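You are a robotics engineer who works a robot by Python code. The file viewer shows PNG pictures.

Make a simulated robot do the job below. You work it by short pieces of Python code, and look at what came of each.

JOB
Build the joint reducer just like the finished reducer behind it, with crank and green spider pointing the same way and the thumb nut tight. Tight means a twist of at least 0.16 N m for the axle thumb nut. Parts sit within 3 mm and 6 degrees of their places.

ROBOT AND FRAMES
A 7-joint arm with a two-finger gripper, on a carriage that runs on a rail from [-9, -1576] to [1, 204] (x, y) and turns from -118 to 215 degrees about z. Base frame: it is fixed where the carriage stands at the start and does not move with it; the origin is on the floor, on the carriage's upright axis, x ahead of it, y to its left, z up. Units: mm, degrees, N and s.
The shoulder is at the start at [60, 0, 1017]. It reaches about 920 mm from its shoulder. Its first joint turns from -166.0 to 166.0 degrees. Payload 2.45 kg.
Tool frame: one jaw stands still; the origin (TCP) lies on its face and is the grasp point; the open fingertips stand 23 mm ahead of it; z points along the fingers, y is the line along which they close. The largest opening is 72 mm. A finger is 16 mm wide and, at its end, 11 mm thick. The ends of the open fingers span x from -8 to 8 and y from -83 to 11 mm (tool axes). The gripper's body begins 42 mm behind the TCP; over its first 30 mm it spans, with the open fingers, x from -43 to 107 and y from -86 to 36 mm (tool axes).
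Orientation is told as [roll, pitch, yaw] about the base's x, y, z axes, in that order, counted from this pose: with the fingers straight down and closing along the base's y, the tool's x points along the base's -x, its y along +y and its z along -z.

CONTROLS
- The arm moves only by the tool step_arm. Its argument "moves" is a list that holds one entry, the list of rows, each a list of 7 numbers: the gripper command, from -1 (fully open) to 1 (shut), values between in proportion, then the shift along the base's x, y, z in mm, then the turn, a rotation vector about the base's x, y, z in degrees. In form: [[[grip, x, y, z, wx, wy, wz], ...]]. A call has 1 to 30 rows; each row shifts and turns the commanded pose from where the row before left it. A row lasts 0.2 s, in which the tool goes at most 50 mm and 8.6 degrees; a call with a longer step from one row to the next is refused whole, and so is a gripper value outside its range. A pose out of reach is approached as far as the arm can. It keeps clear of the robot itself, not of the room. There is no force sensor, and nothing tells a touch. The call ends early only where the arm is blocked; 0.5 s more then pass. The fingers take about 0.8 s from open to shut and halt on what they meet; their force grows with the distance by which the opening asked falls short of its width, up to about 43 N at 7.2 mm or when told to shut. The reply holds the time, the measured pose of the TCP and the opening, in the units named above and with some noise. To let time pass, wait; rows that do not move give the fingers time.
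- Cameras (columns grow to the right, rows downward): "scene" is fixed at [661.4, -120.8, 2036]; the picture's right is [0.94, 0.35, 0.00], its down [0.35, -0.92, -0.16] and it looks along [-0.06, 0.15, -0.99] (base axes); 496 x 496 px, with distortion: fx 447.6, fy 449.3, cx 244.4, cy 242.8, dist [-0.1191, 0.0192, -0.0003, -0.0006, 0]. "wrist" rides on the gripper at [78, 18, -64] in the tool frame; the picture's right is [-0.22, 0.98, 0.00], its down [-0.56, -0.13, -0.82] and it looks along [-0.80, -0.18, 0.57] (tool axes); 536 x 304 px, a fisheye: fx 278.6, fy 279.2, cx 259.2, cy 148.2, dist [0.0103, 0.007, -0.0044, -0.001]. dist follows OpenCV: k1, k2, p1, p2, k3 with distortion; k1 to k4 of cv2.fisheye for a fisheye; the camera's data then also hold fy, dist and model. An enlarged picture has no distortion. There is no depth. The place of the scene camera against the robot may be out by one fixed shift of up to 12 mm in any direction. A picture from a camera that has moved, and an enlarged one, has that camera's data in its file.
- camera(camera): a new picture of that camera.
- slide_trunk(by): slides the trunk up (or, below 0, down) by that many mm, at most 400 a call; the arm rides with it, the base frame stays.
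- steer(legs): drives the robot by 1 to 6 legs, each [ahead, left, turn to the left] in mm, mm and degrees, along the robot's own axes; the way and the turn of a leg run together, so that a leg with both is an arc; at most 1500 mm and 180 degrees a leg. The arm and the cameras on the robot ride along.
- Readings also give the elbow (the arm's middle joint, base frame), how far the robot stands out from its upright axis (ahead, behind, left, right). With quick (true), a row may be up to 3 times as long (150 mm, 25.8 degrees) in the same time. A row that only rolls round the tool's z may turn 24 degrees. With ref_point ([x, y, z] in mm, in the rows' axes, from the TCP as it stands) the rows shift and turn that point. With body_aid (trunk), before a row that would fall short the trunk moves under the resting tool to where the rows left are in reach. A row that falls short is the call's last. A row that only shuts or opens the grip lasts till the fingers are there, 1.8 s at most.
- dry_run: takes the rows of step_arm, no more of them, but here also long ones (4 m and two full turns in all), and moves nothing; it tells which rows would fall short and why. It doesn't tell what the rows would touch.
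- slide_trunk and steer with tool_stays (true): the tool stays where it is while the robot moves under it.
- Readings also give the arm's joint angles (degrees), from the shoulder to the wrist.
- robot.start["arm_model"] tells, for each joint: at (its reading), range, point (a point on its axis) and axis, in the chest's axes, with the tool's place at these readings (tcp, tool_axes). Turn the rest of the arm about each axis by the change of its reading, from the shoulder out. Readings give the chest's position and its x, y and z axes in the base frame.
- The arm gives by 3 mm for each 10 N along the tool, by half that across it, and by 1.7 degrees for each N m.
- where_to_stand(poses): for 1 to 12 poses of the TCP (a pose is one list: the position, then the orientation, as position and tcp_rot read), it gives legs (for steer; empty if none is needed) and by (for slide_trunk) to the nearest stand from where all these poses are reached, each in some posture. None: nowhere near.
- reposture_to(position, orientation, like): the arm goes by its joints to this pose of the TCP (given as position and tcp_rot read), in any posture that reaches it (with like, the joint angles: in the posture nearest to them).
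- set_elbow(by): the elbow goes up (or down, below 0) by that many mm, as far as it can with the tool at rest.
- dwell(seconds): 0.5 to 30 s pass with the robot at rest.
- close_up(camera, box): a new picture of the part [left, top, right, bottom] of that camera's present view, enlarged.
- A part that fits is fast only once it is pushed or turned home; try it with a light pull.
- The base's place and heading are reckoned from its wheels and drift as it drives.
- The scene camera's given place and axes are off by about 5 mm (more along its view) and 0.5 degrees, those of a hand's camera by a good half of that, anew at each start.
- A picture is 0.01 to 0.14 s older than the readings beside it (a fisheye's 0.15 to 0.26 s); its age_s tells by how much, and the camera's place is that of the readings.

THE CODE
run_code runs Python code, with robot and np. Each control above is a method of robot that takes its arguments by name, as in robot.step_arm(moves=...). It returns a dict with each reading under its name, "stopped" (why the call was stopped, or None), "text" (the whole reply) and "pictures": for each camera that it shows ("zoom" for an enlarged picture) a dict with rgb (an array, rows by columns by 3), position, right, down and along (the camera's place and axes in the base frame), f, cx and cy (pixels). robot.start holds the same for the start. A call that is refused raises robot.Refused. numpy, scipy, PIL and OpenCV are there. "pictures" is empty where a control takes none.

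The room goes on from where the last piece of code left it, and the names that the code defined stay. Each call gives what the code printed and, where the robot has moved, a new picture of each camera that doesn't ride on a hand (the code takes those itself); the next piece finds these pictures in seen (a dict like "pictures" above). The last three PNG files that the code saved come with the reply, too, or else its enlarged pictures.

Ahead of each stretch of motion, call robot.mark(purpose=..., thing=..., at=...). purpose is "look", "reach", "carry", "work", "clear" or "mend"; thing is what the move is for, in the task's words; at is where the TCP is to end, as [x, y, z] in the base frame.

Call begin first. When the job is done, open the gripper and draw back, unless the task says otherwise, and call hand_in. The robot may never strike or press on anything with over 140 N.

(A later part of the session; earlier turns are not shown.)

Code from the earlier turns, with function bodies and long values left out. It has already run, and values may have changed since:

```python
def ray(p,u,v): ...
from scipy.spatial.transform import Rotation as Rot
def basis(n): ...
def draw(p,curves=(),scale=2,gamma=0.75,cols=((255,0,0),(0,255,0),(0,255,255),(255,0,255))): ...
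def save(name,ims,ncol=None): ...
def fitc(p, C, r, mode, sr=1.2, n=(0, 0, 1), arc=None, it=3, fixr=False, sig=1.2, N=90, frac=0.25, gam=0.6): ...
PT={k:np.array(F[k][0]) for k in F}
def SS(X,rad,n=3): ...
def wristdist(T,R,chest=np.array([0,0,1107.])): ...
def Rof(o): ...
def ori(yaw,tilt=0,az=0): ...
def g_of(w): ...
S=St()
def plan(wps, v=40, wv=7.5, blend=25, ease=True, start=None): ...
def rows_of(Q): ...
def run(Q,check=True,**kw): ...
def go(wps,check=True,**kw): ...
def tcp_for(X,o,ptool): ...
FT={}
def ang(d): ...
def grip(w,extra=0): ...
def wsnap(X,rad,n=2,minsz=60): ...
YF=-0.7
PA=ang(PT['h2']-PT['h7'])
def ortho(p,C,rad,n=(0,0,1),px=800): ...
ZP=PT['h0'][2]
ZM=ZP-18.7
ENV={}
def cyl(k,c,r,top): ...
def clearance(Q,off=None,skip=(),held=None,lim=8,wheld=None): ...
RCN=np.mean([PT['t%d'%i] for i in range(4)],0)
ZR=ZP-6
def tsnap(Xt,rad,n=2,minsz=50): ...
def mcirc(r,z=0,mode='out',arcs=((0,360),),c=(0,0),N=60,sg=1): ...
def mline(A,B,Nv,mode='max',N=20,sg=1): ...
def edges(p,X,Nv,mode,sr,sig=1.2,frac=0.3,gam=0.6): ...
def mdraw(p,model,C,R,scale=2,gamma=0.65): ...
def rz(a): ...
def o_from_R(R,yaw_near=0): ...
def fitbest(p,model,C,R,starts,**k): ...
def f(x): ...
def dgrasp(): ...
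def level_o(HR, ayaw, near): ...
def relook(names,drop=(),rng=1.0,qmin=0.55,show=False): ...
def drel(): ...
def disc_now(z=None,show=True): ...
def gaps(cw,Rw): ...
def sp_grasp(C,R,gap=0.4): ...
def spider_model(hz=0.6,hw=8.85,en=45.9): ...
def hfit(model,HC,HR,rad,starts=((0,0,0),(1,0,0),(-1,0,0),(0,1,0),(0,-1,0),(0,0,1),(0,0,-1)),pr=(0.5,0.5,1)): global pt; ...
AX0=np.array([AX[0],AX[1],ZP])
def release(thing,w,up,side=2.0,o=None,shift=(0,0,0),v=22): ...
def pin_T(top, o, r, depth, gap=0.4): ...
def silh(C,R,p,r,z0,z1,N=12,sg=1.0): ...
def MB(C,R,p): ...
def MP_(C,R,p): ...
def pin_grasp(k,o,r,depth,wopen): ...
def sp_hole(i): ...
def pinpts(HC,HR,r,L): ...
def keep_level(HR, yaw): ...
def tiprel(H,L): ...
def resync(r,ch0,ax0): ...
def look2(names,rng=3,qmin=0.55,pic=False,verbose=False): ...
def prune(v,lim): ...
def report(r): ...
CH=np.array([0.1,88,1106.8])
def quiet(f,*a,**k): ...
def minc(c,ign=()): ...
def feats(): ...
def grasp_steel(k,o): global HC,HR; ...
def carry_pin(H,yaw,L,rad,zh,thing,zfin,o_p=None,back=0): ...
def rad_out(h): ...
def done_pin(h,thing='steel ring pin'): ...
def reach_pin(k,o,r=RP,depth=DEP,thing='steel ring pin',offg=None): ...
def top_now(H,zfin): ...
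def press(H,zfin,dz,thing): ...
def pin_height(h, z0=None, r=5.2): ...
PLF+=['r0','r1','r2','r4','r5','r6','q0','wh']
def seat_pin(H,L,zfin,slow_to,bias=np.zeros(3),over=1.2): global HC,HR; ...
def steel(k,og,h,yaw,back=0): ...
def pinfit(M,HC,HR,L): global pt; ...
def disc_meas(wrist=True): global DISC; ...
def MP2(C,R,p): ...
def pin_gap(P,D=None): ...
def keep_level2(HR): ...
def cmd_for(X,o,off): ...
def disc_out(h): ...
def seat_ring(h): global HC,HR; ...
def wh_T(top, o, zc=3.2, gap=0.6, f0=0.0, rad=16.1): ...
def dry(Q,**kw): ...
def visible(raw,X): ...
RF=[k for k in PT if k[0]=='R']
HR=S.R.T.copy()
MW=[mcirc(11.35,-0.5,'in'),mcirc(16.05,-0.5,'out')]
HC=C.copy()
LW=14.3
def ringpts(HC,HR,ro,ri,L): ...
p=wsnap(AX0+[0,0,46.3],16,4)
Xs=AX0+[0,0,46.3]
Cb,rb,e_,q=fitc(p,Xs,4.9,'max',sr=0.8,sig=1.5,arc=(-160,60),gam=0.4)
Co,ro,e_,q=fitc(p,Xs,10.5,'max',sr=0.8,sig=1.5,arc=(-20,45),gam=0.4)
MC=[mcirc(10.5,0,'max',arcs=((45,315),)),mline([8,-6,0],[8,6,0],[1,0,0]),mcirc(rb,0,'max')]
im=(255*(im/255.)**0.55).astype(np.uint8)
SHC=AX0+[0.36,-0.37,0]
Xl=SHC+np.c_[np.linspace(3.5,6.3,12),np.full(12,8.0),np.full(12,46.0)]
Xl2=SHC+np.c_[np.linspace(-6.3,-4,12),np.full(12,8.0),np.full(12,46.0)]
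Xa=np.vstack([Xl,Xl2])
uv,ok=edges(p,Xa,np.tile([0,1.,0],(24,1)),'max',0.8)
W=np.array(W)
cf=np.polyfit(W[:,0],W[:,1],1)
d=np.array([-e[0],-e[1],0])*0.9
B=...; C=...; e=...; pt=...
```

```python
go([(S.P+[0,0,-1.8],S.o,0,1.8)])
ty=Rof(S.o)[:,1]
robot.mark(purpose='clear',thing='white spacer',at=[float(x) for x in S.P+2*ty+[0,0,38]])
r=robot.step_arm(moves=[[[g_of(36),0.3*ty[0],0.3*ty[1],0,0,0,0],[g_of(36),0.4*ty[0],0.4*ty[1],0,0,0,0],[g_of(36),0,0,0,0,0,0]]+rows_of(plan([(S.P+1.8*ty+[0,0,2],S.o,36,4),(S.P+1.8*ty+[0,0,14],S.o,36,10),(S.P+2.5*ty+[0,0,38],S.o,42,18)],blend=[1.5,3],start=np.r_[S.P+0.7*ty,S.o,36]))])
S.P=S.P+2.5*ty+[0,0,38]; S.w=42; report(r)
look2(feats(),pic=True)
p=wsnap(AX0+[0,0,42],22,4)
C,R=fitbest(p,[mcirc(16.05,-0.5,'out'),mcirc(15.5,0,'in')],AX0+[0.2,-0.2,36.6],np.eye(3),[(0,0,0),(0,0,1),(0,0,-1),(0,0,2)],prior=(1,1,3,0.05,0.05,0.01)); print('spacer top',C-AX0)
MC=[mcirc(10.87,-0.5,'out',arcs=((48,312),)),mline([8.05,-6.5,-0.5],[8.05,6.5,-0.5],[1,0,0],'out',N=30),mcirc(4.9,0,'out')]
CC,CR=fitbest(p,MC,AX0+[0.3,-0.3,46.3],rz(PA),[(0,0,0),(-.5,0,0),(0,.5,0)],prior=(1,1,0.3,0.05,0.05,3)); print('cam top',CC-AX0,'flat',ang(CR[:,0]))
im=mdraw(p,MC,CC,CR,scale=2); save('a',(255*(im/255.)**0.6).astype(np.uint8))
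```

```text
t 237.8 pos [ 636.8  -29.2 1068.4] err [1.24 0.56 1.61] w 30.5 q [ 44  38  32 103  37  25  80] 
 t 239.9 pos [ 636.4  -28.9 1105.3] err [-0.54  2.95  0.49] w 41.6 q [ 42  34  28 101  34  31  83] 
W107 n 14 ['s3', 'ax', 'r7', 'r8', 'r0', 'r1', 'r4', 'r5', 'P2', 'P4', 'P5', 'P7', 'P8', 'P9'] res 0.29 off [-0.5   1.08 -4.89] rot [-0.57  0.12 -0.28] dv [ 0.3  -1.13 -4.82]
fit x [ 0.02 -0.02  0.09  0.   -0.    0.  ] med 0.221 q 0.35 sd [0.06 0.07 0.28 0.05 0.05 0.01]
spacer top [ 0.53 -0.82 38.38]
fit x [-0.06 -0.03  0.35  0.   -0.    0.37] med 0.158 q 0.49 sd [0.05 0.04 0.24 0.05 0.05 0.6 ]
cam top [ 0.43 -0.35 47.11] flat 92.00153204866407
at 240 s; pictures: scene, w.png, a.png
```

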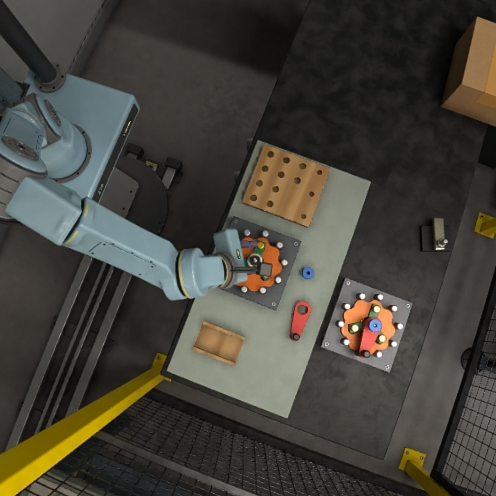

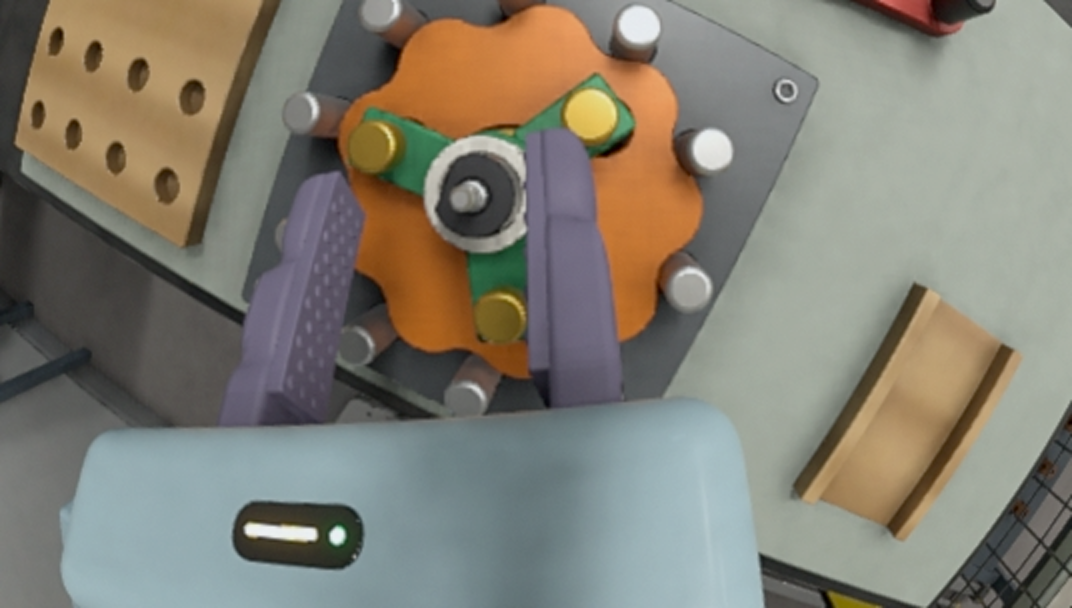

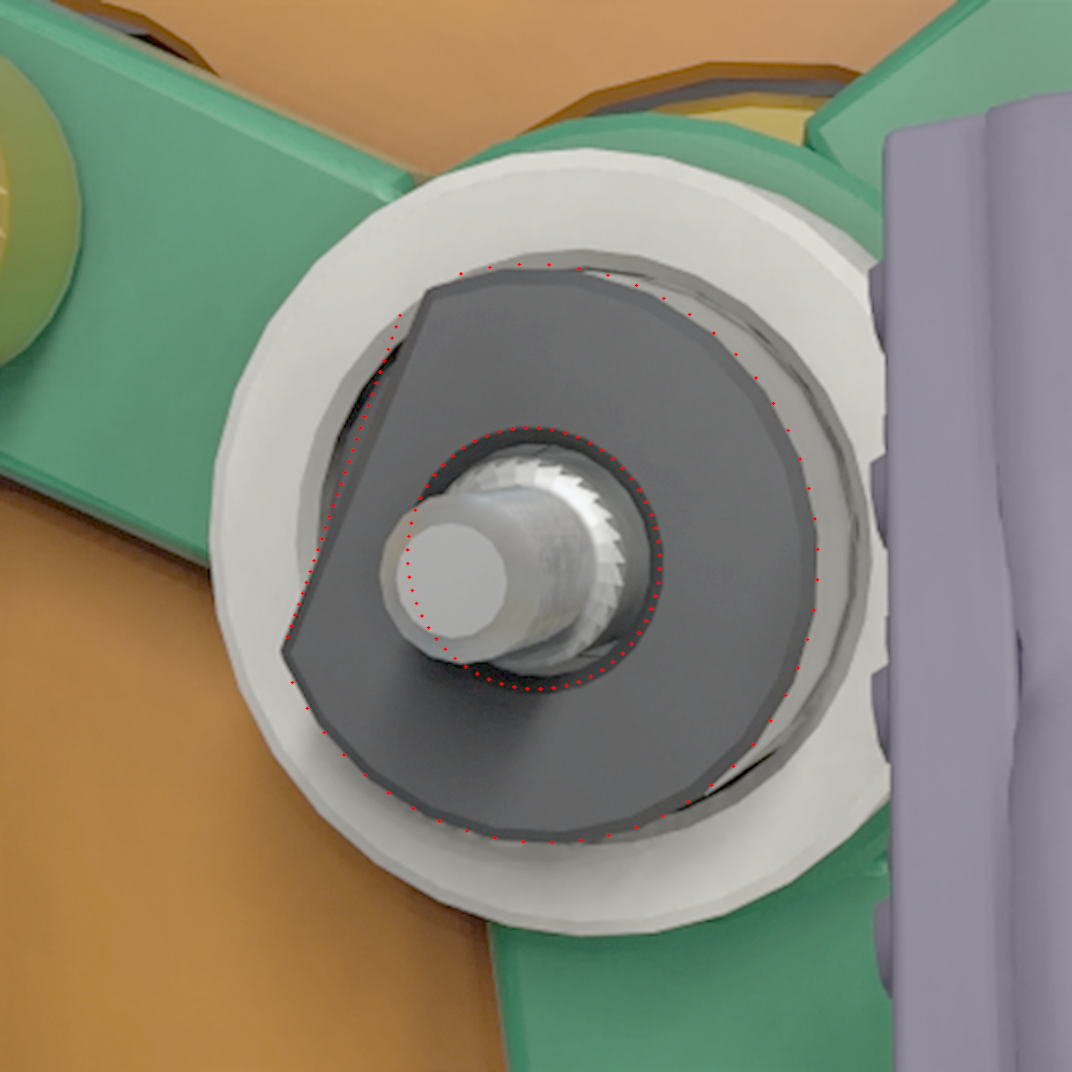

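```python
r=robot.dwell(seconds=0.5); report(r)
look2(feats(),pic=False,verbose=True)
p=wsnap(AX0+[0,0,42],22,4)
C,R=fitbest(p,[mcirc(16.05,-0.5,'max'),mcirc(11.85,0,'max')],AX0+[0.2,-0.2,36.6],np.eye(3),[(0,0,0),(0,0,1),(0,0,-1),(0,0,2)],prior=(1,1,3,0.05,0.05,0.01)); print('spacer top',C-AX0)
MC=[mcirc(10.87,-0.5,'max',arcs=((48,312),)),mline([8.05,-6.5,-0.5],[8.05,6.5,-0.5],[1,0,0],'max',N=30),mcirc(4.9,0,'out')]
CC,CR=fitbest(p,MC,AX0+[0.3,-0.3,46.3],rz(PA),[(0,0,0),(-.5,0,0),(0,.5,0)],prior=(1,1,0.3,0.05,0.05,3)); print('cam top',CC-AX0,'flat',ang(CR[:,0]))
im=mdraw(p,MC,CC,CR,scale=2); save('a',(255*(im/255.)**0.6).astype(np.uint8))
```

```text
t 240.4 pos [ 636.4  -29.  1105.4] err [-0.54  2.85  0.59] w 41.6 q [ 42  34  28 101  34  31  83] 
W108 true [ 636.11  -29.78 1104.81] -cmd [-0.83  2.07  0.  ] -read [-0.29 -0.78 -0.59] rot-cmd [-0.39  0.12 -0.22]
Xs0 d3.0 r3.92 q0.30; s3 d1.1 r3.64 q1.00; ax d1.5 r1.99 q1.00; r7 d2.5 r7.68 q0.99; r8 d2.3 r7.70 q0.98; r0 d3.4 r7.63 q0.90; r1 d3.3 r7.61 q0.92; r4 d3.0 r7.66 q0.93; r5 d2.9 r7.65 q0.98; P2 d1.8 r5.16 q0.98; XP3 d3.5 r3.46 q0.78; XP4 d0.7 r4.20 q0.74; XP5 d1.0 r4.27 q0.73; P7 d1.1 r5.13 q0.98; P8 d1.2 r5.07 q0.96; P9 d1.3 r5.22 q1.00
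Xs0 d1.7 r3.81 q0.29; s3 d0.1 r3.63 q1.00; ax d0.4 r2.28 q0.60; r7 d0.1 r7.63 q0.99; r8 d0.1 r7.65 q0.98; r0 d0.0 r7.56 q0.90; r1 d0.1 r7.55 q0.91; r4 d0.0 r7.60 q0.93; r5 d0.0 r7.60 q0.98; P2 d0.1 r5.13 q0.99; XP3 d1.0 r3.26 q0.84; XP4 d1.2 r3.38 q0.98; P5 d0.2 r5.28 q0.79; P7 d0.0 r5.10 q0.98; P8 d0.0 r5.05 q0.97; P9 d0.2 r5.20 q0.99

W108 n 12 ['s3', 'r7', 'r8', 'r0', 'r1', 'r4', 'r5', 'P2', 'P5', 'P7', 'P8', 'P9'] res 0.15 off [-0.56  1.02 -0.76] rot [-0.51  0.06 -0.27] dv [ 0.28 -1.05 -0.77]
fit x [-0.    0.   -0.01  0.    0.   -0.  ] med 0.133 q 0.49 sd [0.05 0.06 0.27 0.05 0.05 0.01]
spacer top [ 0.01 -0.29 35.98]
fit x [-0.03 -0.04  0.28  0.   -0.    0.38] med 0.097 q 0.60 sd [0.05 0.04 0.23 0.05 0.05 0.64]
cam top [ 0.33 -0.39 46.94] flat 91.24067332752684
at 240 s; pictures: scene, a.png
```

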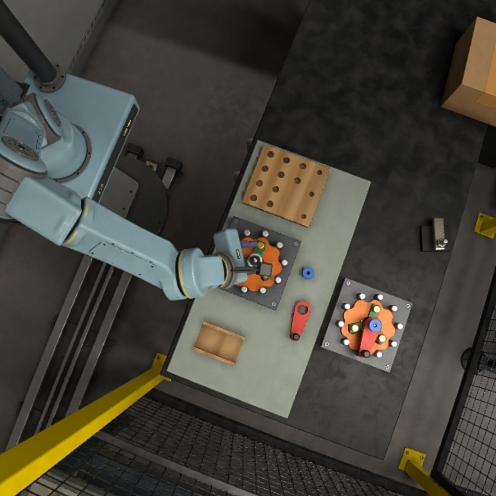

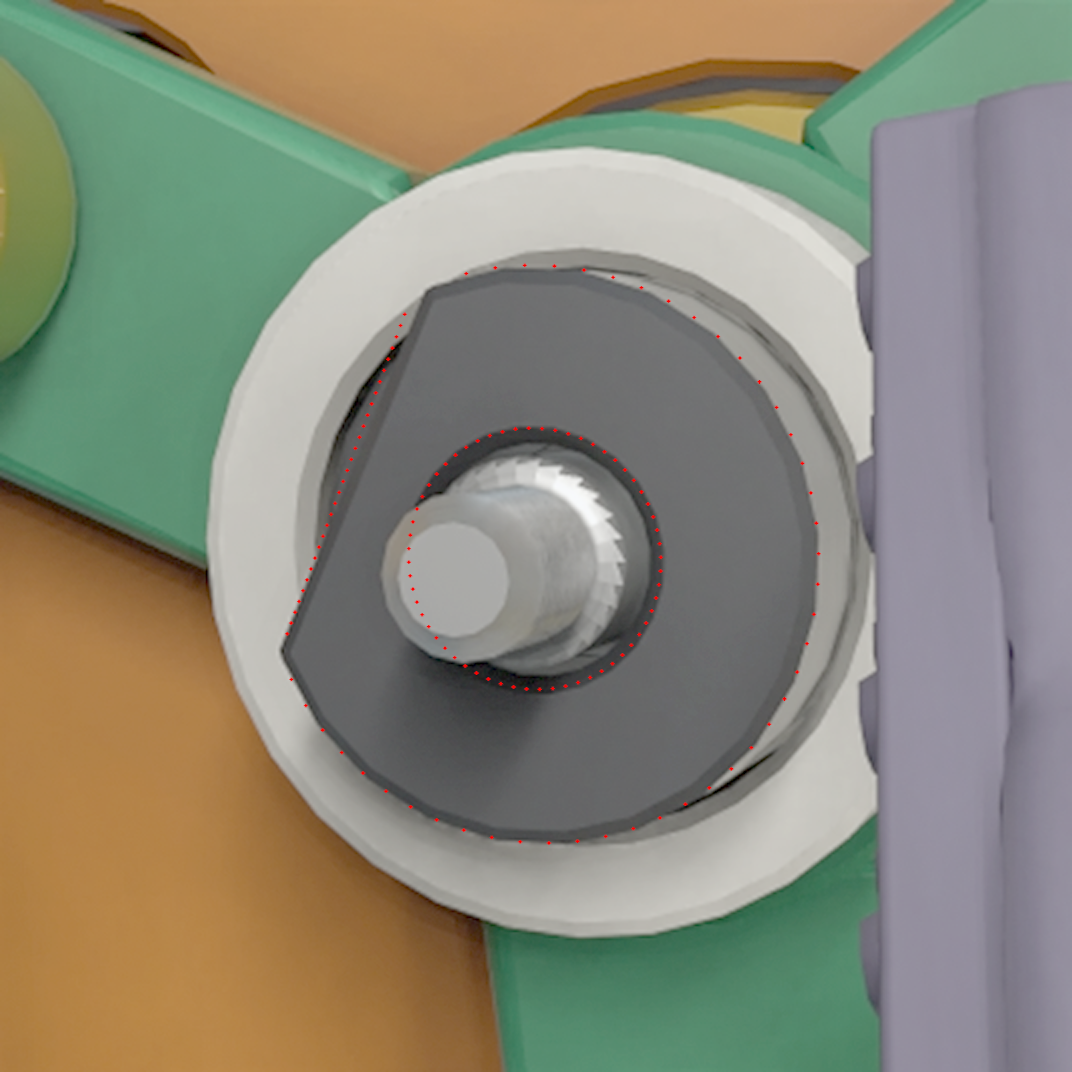

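```python
W=[]
for u in ((428/2,290/2),(283/2,652/2)):
    o_,d_=ray(p,*u); W.append(o_+d_*(ZP+46.0-o_[2])/d_[2]-AX0)
print(W,'flat dir',ang(W[0]-W[1])+90,np.linalg.norm(W[0]-W[1]))
cyl('spacer',AX0,16.1,ZP+36.4)
print(PT['crh']-[0,0,ZM],PT['knob']-[0,0,ZM],FT['crh'],FT['knob'],PT['nut']-[0,0,ZM],FT['nut'])
Xc=(PT['crh']+PT['knob'])/2; Xc[2]=PT['crh'][2]
pc=SS(Xc,55,4)
im=ortho(pc,Xc,55,px=1100); save('a',np.clip(im,0,255).astype(np.uint8))
pr=SS(np.r_[RCN[0],RCN[1]-30,ZR+46],55,4); im=ortho(pr,np.r_[RCN[0],RCN[1]-30,ZR+46],55,px=1100); save('b',np.clip(im,0,255).astype(np.uint8)); print(Xc,basis((0,0,1)))
```

```text
[array([ 7.79,  7.36, 46.  ]), array([-7.16,  7.46, 46.  ])] flat dir 89.6331717959569 14.946801267180756
[771.8  -70.09  10.45] [ 775.96 -132.05   36.2 ] (12.05, 'out', 1) (5.5, 'max', -1) [755.84   9.91  15.6 ] (4.0, 'out', 1)
[ 773.88 -101.07 1010.53] (array([1., 0., 0.]), array([0., 1., 0.]), array([0., 0., 1.]))
at 240 s; pictures: a.png, b.png
```

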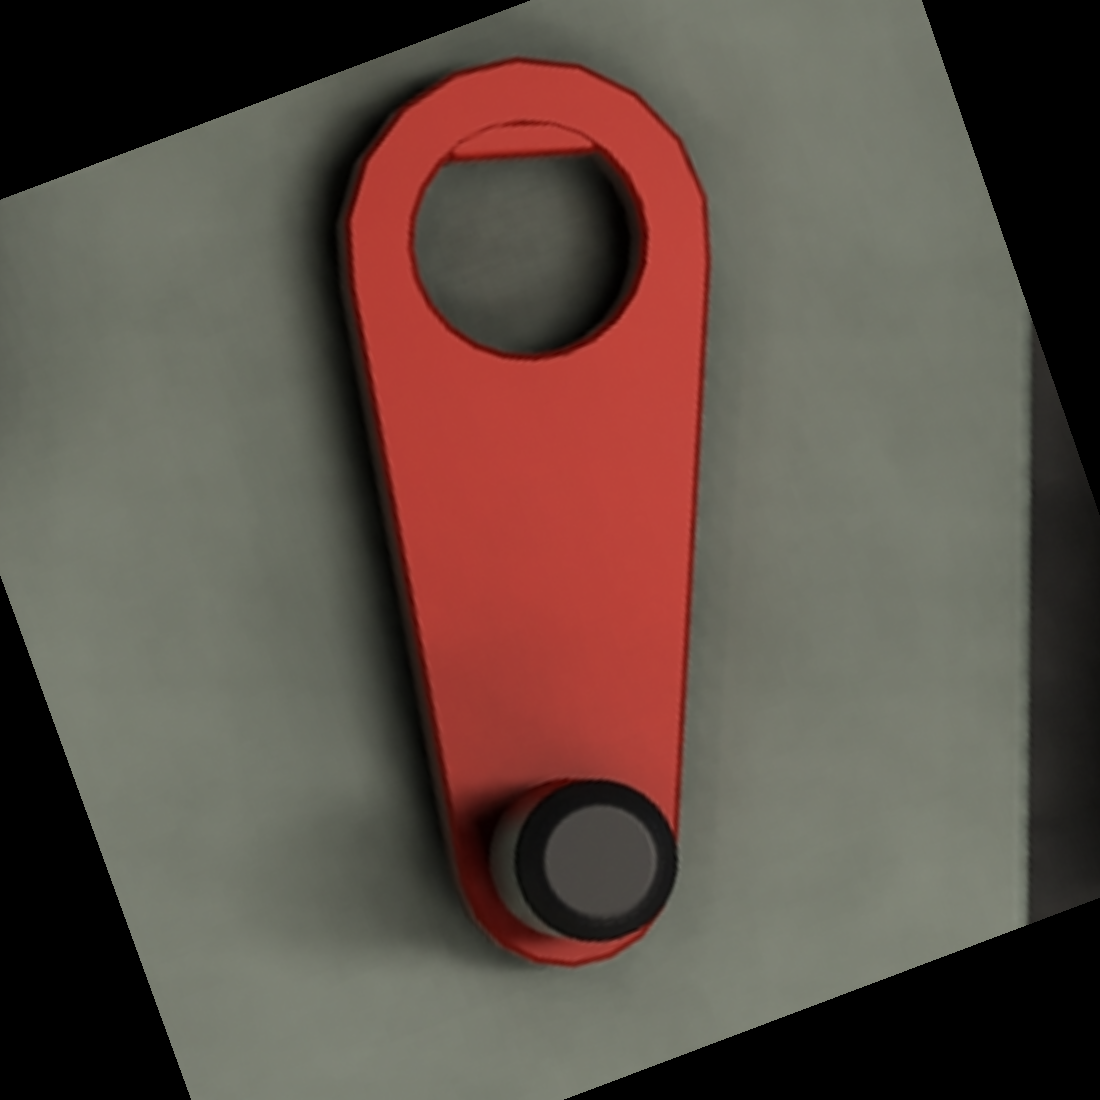

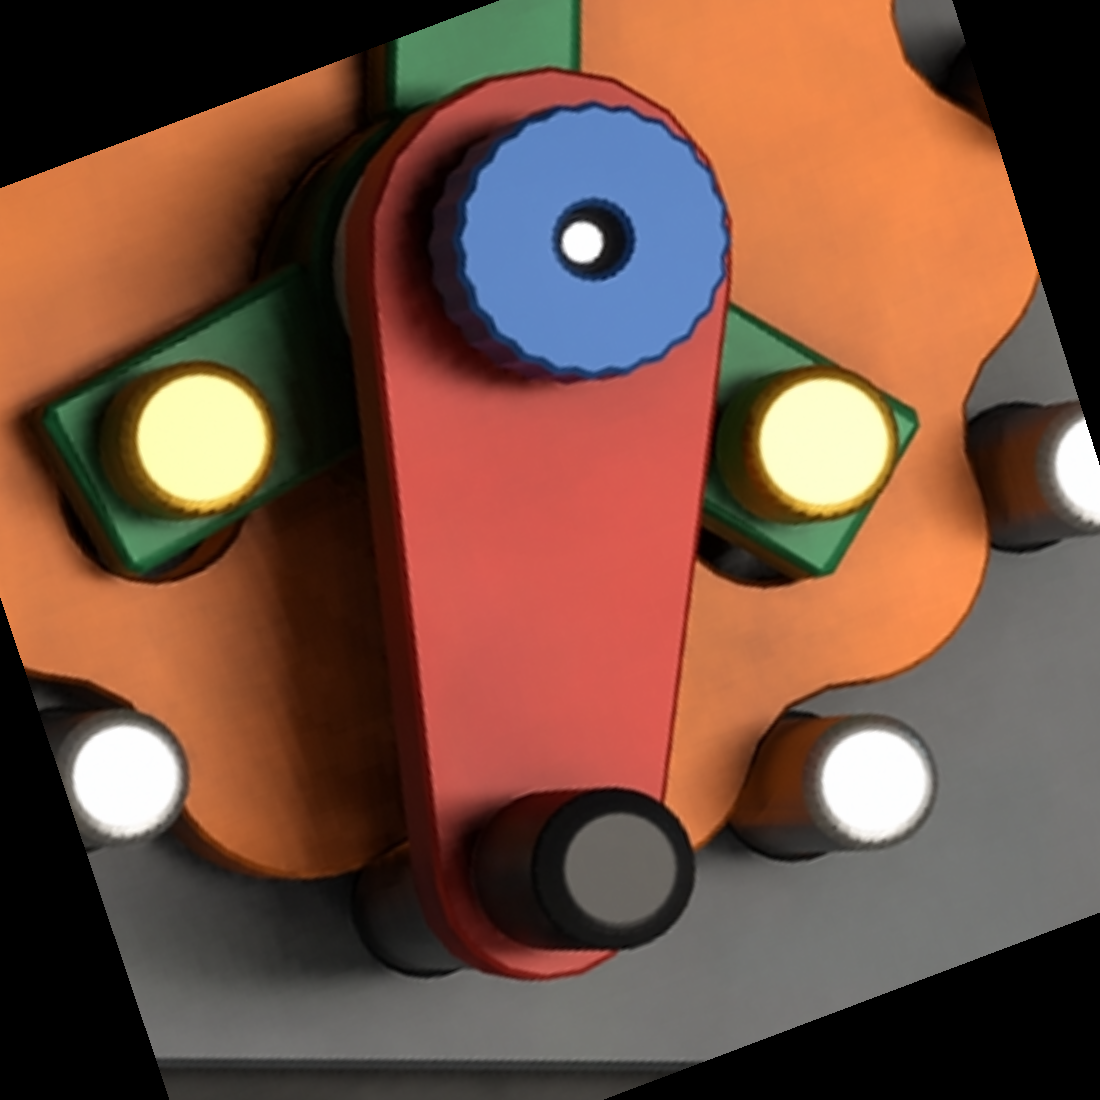

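```python
def still(Q,n=1): return np.vstack([Q]+[Q[-1:]]*n)
def go2(wps,n=1,**kw): return run(still(plan(wps,**kw),n))
CRD=ang(PT['crh']-PT['knob']); print(CRD)
def crank_model(z=0):
    # origin: hole centre in the top face, x toward the flat
    return [mcirc(11.9,0,'out',arcs=((50,310),)),mline([-6,17.55,0],[-56,11.05,0],[0.13,0.99,0],'max'),mline([-6,-17.55,0],[-56,-11.05,0],[0.13,-0.99,0],'max')]
for side in (1,-1):
    Rk=rz(CRD); xs=np.linspace(-8,-50,15); X=PT['crh']+np.c_[xs,side*(18.2+0.125*xs),0*xs]@Rk.T
    uv,ok=edges(pc,X,np.tile(Rk@[0,side,0],(15,1)),'in',1.5); W=[]
    for u in uv[ok]:
        o_,d_=ray(pc,*u); W.append(Rk.T@(o_+d_*(PT['crh'][2]-o_[2])/d_[2]-PT['crh']))
    W=np.array(W); print(side,np.polyfit(W[:,0],W[:,1],1))
og=ori(CRD); RH=18.15
Tg=tcp_for(np.r_[PT['crh'][:2],ZM+2.8],og,[0,YF-RH-0.5,23]); ty=Rof(og)[:,1]; print(Tg,wristdist(Tg,Rof(og),CH))
Th=Tg+[0,0,19]+3.5*ty-np.array([-0.8,0.5,0.5])
w=[(S.P+[6,-3,22],np.array([-132,28,17.]),44,20),(np.array([715,-60,1125.]),np.array([-40,0,0.]),46,30),(np.r_[Th[:2],1088],np.array([55,0,0.]),48,30),(Th,og,48,12)]
Q=still(plan(w,blend=[18,45,25],wv=8.3)); clearance(Q,off=np.zeros(3),lim=20); print(len(Q),dry(Q))
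```

```text
93.842793500603
1 [ 0.12 18.11]
-1 [ -0.12 -17.83]
[ 752.49  -71.38 1025.88] 717.5959461710225
clearance {('fing', 'axle'): 17.9, ('fing', 'crh'): 11.1}
34 every row is in reach
at 240 s; pictures: scene
```

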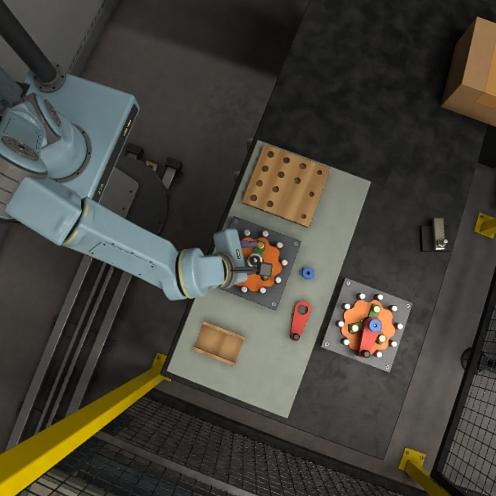

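```python
robot.mark(purpose='reach',thing='red crank',at=[float(x) for x in Tg])
r=run(Q)
look2(feats()+RF,pic=True,verbose=False)
p=wsnap(PT['crh']+[1,-18,0],42,3)
MK=[mcirc(11.95,0,'out',arcs=((55,305),)),mline([-6,17.25,0],[-36,13.65,0],[0.12,0.99,0],'in'),mline([-6,-17.25,0],[-36,-13.65,0],[0.12,-0.99,0],'in')]
KC,KR=fitbest(p,MK,PT['crh'],rz(CRD),[(0,0,0),(1,0,0),(-1,0,0),(0,1,0),(0,-1,0)],prior=(2,2,0.2,0.05,0.05,2)); print(KC-PT['crh'],ang(KR[:,0]))
save('a',mdraw(p,MK,KC,KR,scale=2))
```

```text
t 244.3 pos [ 722.8  -61.3 1119.7] err [1.28 0.97 1.8 ] w 45.7 q [ 20  55  18  44 -45  98 -14] 
 t 247.8 pos [ 751.7  -70.8 1046.7] err [1.9  1.32 2.32] w 47.5 q [  21   67   30   33  -59  101 -130] 
W109 n 7 ['ax', 'crh', 't1', 'P0', 'P2', 'P9', 'R5'] res 0.18 off [ 0.72 -0.68  0.21] rot [ 0.37  0.57 -0.06] dv [-1.74  0.4  -1.85]
fit x [-0.2   0.12  0.3  -0.01  0.01  0.17] med 0.072 q 0.80 sd [0.1  0.07 0.14 0.05 0.05 0.14]
[-0.17 -0.51  0.64] 93.71896419133532
at 248 s; pictures: scene, w.png, a.png
```

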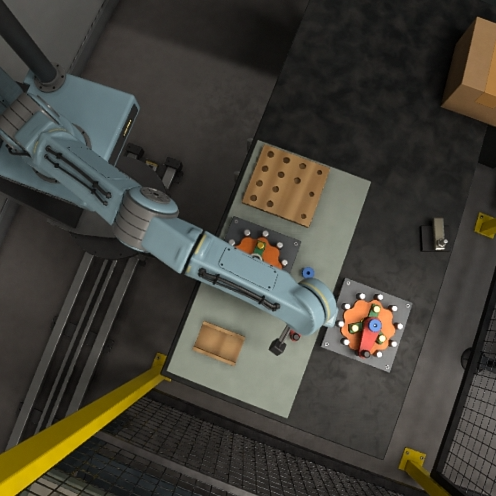

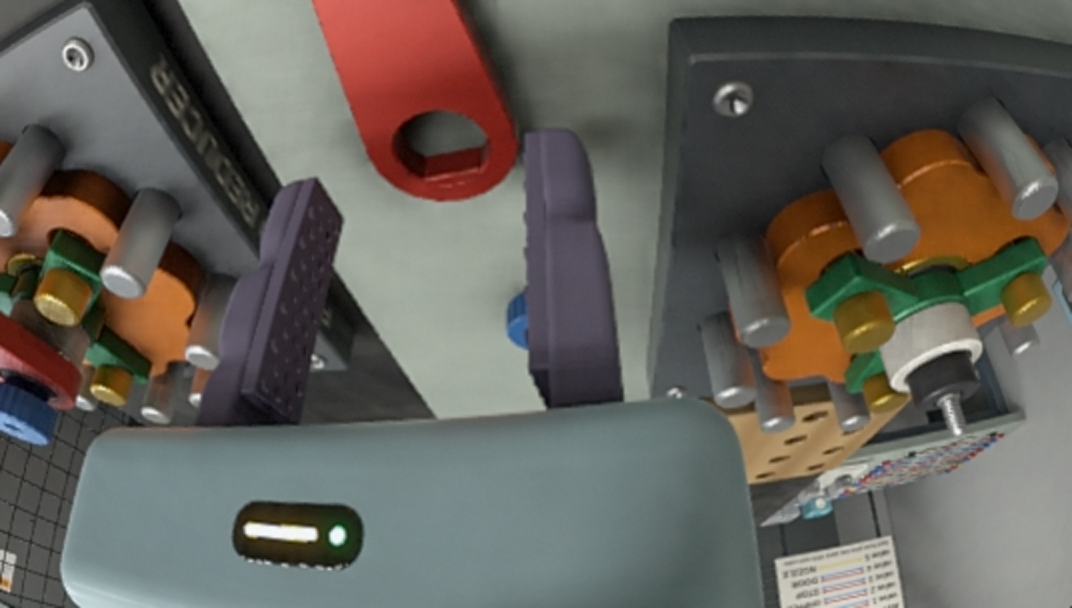

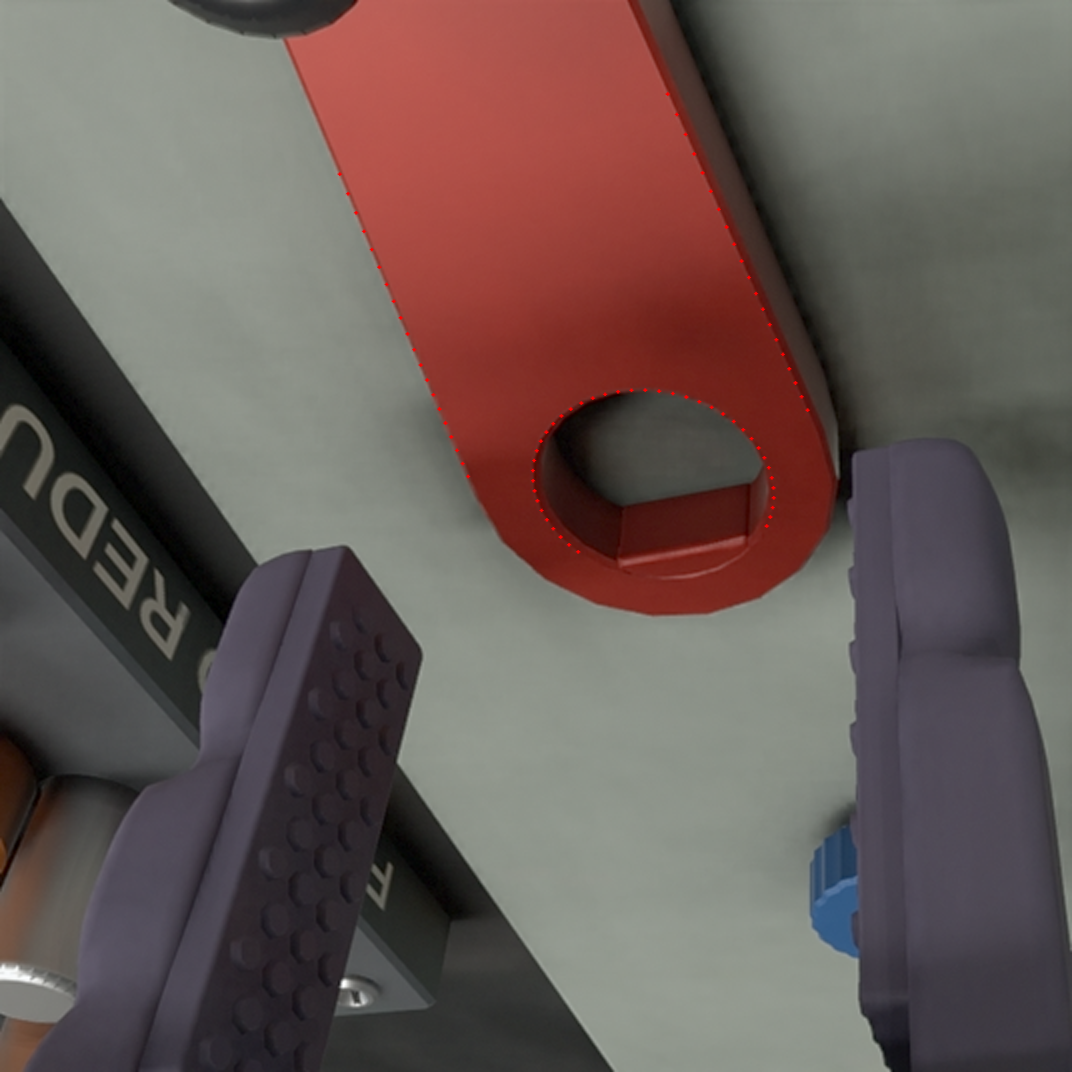

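```python
Rerr=S.R@Rof(S.o).T; og2=o_from_R(Rerr.T@Rof(ori(93.75)),CRD); print(og2)
Tg=tcp_for(np.r_[PT['crh'][:2],ZM+2.6],ori(93.75),[0,YF-RH-0.4,23]); Pg=Tg-S.off; ty=Rof(og)[:,1]
go2([(Pg+2.0*ty+[0,0,9],og2,47,8),(Pg+1.3*ty+[0,0,3],og2,45,4.5),(Pg,og2,43,3)],blend=[3,1.5])
look2(feats()+RF,pic=True); print('rel target',S.T-Tg,'tool',S.R.T@(PT['crh']-S.T),'tip over mat',(S.T+S.R@[0,0,23])[2]-ZM)
```

```text
[93.81  0.57 -0.37]
 t 249.3 pos [ 753.4  -70.2 1028.9] err [1.54 0.46 3.43] w 43.5 q [  22   68   31   37  -58   96 -126] 
W110 n 4 ['s3', 't1', 'R4', 'R5'] res 0.20 off [0.22 0.27 1.7 ] rot [-0.    0.75 -0.15] dv [-1.42 -0.86 -0.86]
rel target [-0.51  0.95  1.49] tool [  0.84 -19.76  16.58] tip over mat 4.093620159920988
at 249 s; pictures: scene, w.png
```

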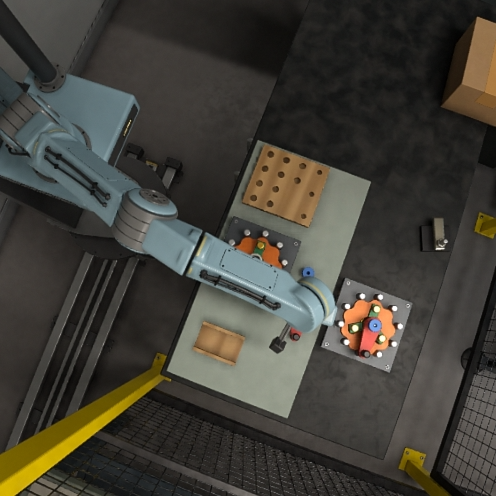

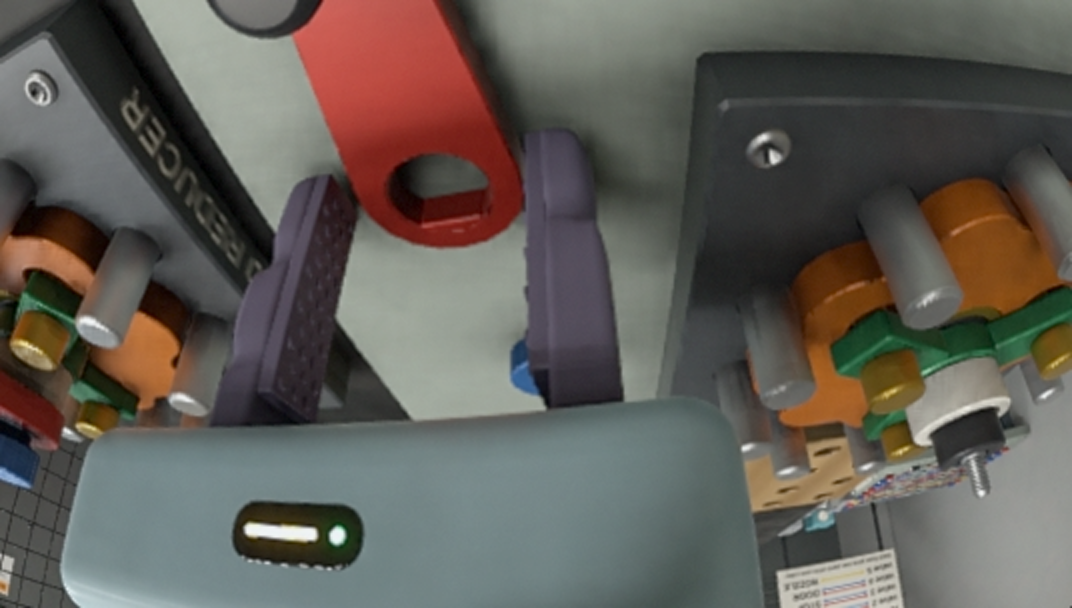

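```python
go([(S.P+[0.3,-0.6,-1.6],S.o,41,2)]); grip(0); PLF.remove('crh'); PLF.remove('knob')
for k in ('crh','knob'): ENV.pop(k)
look2(feats()+RF,pic=True)
HC=S.R.T@(PT['crh']-S.T); HC[1]=-0.6-S.last['width']/2; HR=S.R.T@rz(93.75); print(HC)
pt=tsnap(HC+HR@[-16,0,0],36,3); MK2=MK+[mcirc(5.5,25.75,'max',c=(-62.1,0))]
C,R=fitbest(pt,MK,HC,HR,[(0,0,0),(0,-0.7,0),(0,0.7,0),(0.7,0,0),(-0.7,0,0)],prior=(1,1,0.5,0.4,0.4,2)); print(C,Rot.from_matrix(HR.T@R).as_rotvec(degrees=True))
pk=tsnap(C+R@[-62.1,0,25.75],14,2)
save('a',[mdraw(pt,MK2,C,R,scale=1),mdraw(pk,MK2,C,R,scale=1)])
```

```text
t 250.0 pos [ 752.3  -69.  1026.2] err [0.14 2.26 2.33] w 41.0 q [  22   68   31   37  -58   96 -126] 
 t 250.8 pos [ 752.3  -69.  1026.2] err [0.14 2.26 2.33] w 35.4 q [  22   68   31   37  -58   96 -126] 
W111 n 3 ['t1', 'r8', 'R5'] res 0.10 off [0.04 0.41 0.87] rot [0.23 0.46 0.17] dv [-1.34 -0.27 -0.61]
[  0.56 -18.3   14.25]
fit x [-0.    0.03  0.06 -0.11 -0.14  0.06] med 0.036 q 0.83 sd [0.17 0.09 0.21 0.32 0.34 0.18]
[  1.15 -18.2   14.15] [-0.4  -0.14  1.29]
Traceback (most recent call last):
  File "code137", line 7, in <module>
    pk=tsnap(C+R@[-62.1,0,25.75],14,2)
  File "code39", line 5, in tsnap
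    return toolpic(snap('wrist',boxfor(toolpic(W0),Xt,rad,minsz),n))
                   ~~~~^^^^^^^^^^^^^^^^^^^^^^^^^^^^^^^^^^^^^^^^^^^^
  File "code11", line 23, in snap
    p=robot.close_up(camera=cam, box=[float(b) for b in box])['pictures']['zoom']; acc.append(p['rgb'].astype(np.float32))
                                                        ^^^
TypeError: 'NoneType' object is not iterable
at 251 s; pictures: scene, w.png
```

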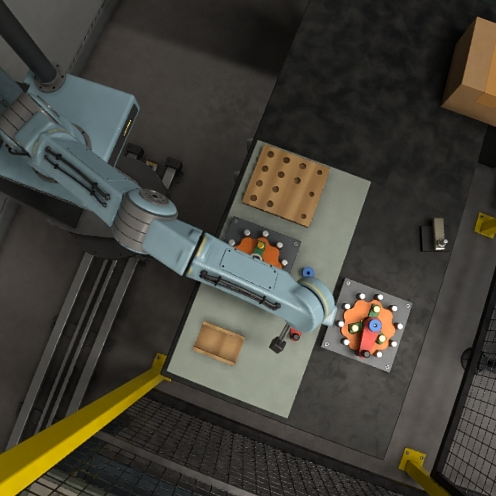

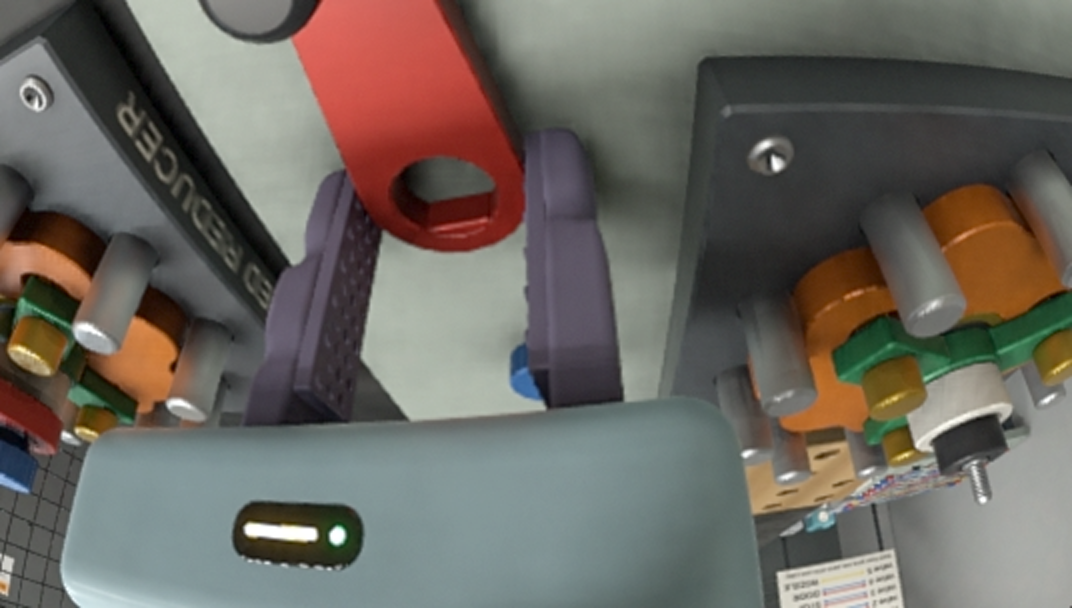

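```python
HC,HR=C.copy(),R.copy(); LK=10.2
pts=[]
for x_ in np.linspace(-62,0,14):
    for s_ in (-1,0,1): pts+=[[x_,s_*(18.1+0.12*x_),z_] for z_ in (0,-LK) if not(s_==0 and x_>-12)]
for t_ in np.radians(np.arange(-90,91,15)): pts+=[[18.1*np.cos(t_),18.1*np.sin(t_),-LK],[-62-10.7*np.cos(t_),10.7*np.sin(t_),-LK]]
for t_ in np.radians(np.arange(0,360,15)): pts+=[[min(8.3,11.3*np.cos(t_)),11.3*np.sin(t_),-LK]]
held=np.array(pts)@HR.T+HC
FD=89.6; o_p=level_o(HR,FD,90); print(o_p)
Tf=tcp_for(SHC+[0,0,36.2+LK],o_p,HC); Th=tcp_for(SHC+[0,0,51.5+LK],o_p,HC)-np.array([0,0,0.5]); Tt=Th+[0,0,17]
w=[(S.P+[-2,0,50],S.o,0,22),(np.r_[S.P[:2]*0.65+Tt[:2]*0.35,Tt[2]+4],o_p,0,34),(Tt+[2,-1,2],o_p,0,30),(Th,o_p,0,7)]
Q=still(plan(w,blend=[25,25,9],wv=8)); print(len(Q)); clearance(Q[1:],off=np.zeros(3),held=held,wheld=36,lim=14); print(dry(Q))
robot.mark(purpose='carry',thing='red crank',at=[float(x) for x in Tf])
r=run(Q)
look2(feats()+RF,pic=True)
pt=tsnap(HC+HR@[-16,0,0],36,3); C,R=fitbest(pt,MK,HC,HR,[(0,0,0)],prior=(1,1,0.5,1,1,2)); print(C-HC,Rot.from_matrix(HR.T@R).as_rotvec(degrees=True))
B=S.T+S.R@(C-R[:,2]*LK); RW=S.R@R; print('bottom rel shaft',B-SHC,'dir',ang(RW[:,0]),'tilt',np.degrees(RW[:2,2]))
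save('a',mdraw(pt,MK,C,R,scale=2))
```

```text
[88.53 -0.3  -0.28]
13
clearance {('fing', 'axle'): 13.1, ('held', 'axle'): 4.8, ('held', 'shaft'): 4.5, ('fing', 'shaft'): 8.4}
every row is in reach
 t 253.5 pos [ 618.9   -8.2 1095.5] err [1.97 0.8  1.28] w 35.3 q [ 33  41  38  85 -48  76 -99] 
W112 n 12 ['ax', 'nut', 't0', 'q1', 'q2', 'r0', 'r4', 'q0', 'P0', 'P1', 'P3', 'P9'] res 0.12 off [ 1.    0.55 -0.01] rot [ 0.22  0.46 -0.06] dv [-0.55  1.14 -0.84]
fit x [-0.05  0.03  0.07  0.13  0.    0.01] med 0.037 q 0.88 sd [0.19 0.09 0.23 0.43 0.51 0.21]
[ 0.07  0.15 -0.21] [ 0.19 -0.04 -0.09]
bottom rel shaft [ 0.62  0.56 51.05] dir 89.44814327435523 tilt [ 0.65 -0.26]
at 254 s; pictures: scene, w.png, a.png
```

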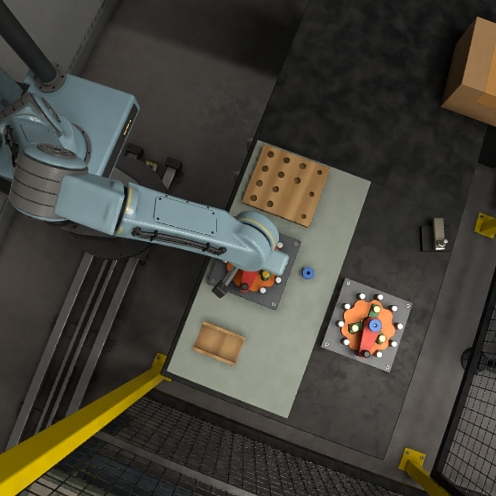

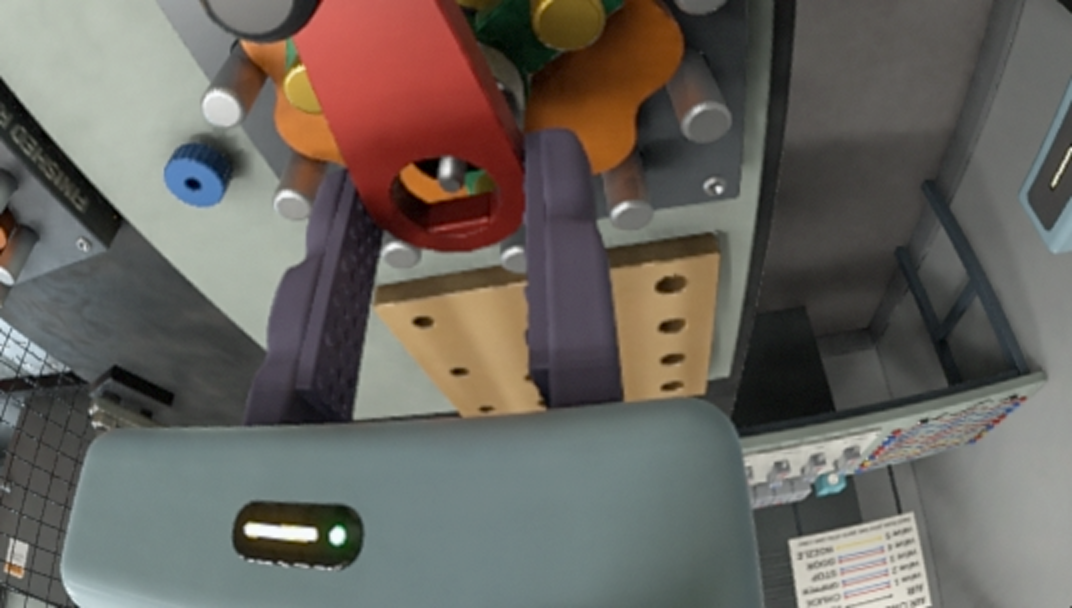

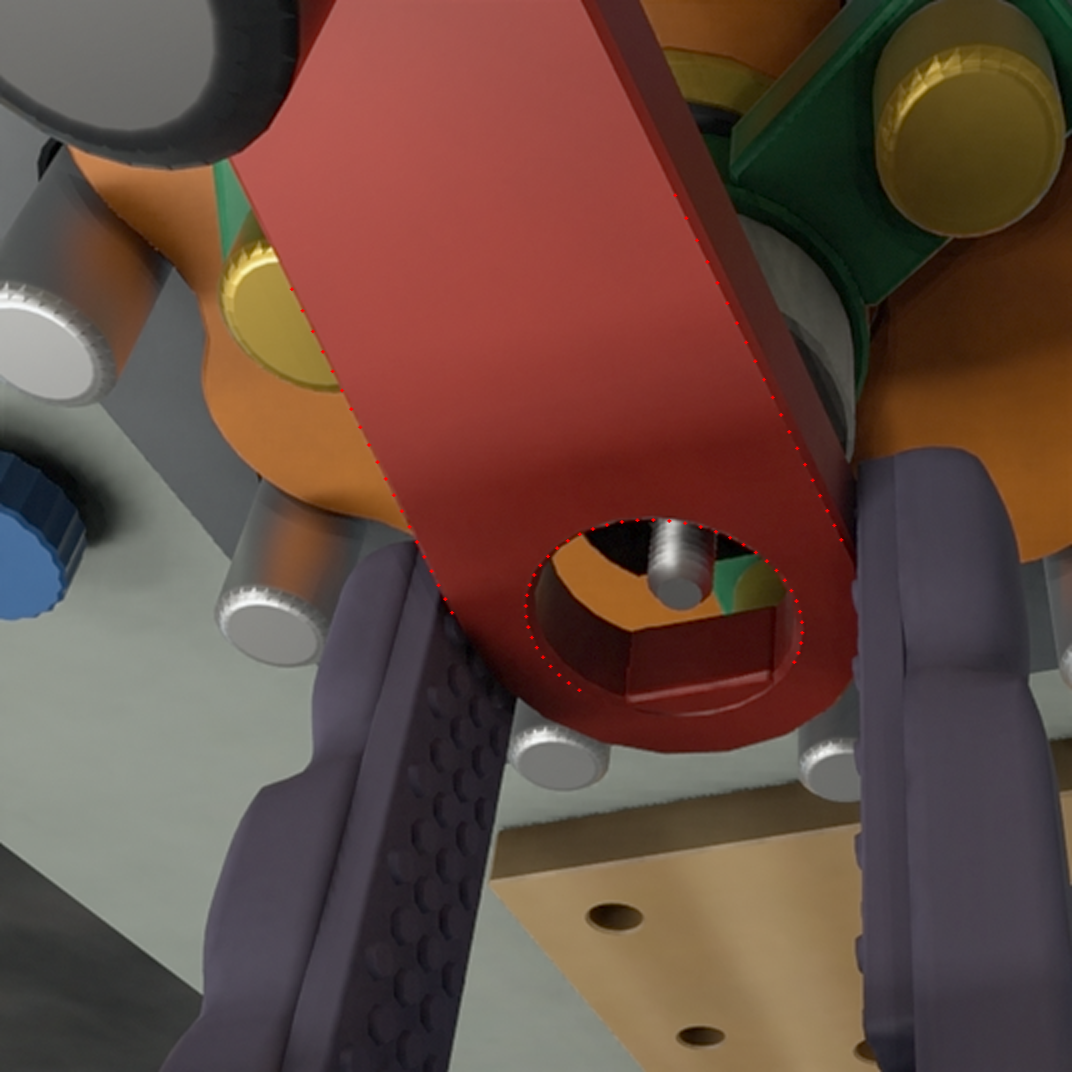

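```python
HC,HR=(HC+C)/2,R.copy()
def crank_now(fit=True):
    look2(feats()+RF); C,R=HC,HR
    if fit:
        globals()['pt']=tsnap(HC+HR@[-16,0,0],36,2); C,R=quiet(fitbest,pt,MK,HC,HR,[(0,0,0)],prior=(1,1,0.7,2,2,2)); print('slip',C-HC,Rot.from_matrix(HR.T@R).as_rotvec(degrees=True))
    B=S.T+S.R@(HC-HR[:,2]*LK); RW=S.R@R; print('bottom rel shaft',B-SHC,'dir %.2f'%ang(RW[:,0]),'tilt',np.degrees(RW[:2,2])); return B-SHC
e=crank_now(False)
o2=S.o+[0.1,0.3,-0.1]
go2([(S.P+[-e[0],-e[1],-(e[2]-47.6)],o2,0,1.6)]); e=crank_now(False)
if np.hypot(e[0],e[1])<1.0:
    d=np.array([-e[0],-e[1],0])*0.9
    go2([(S.P+d+[0,0,-0.8],S.o,0,1.2),(S.P+d+[0,0,-(e[2]-42.0)],S.o,0,1.8)],blend=0.4); e=crank_now()
save('a',draw(pt,scale=2))
```

```text
W113 n 12 ['ax', 'nut', 't0', 'q1', 'q2', 'r0', 'r4', 'q0', 'P0', 'P1', 'P3', 'P9'] res 0.13 off [ 1.01  0.56 -0.03] rot [ 0.22  0.46 -0.06] dv [-0.54  1.15 -0.86]
bottom rel shaft [ 0.7   0.61 50.93] dir 89.45 tilt [ 0.65 -0.26]
 t 254.6 pos [ 617.7   -8.2 1092.5] err [1.47 1.41 1.61] w 35.3 q [ 33  42  38  85 -48  75 -99] 
W114 n 12 ['ax', 'nut', 't0', 'q1', 'q2', 'r0', 'r4', 'P0', 'P1', 'P2', 'P3', 'P9'] res 0.16 off [ 0.22 -0.24  0.32] rot [ 0.32  0.76 -0.13] dv [-2.16  0.3  -0.78]
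bottom rel shaft [-0.79 -0.79 47.95] dir 89.47 tilt [ 0.65 -0.26]
at 255 s; pictures: scene, a.png
```

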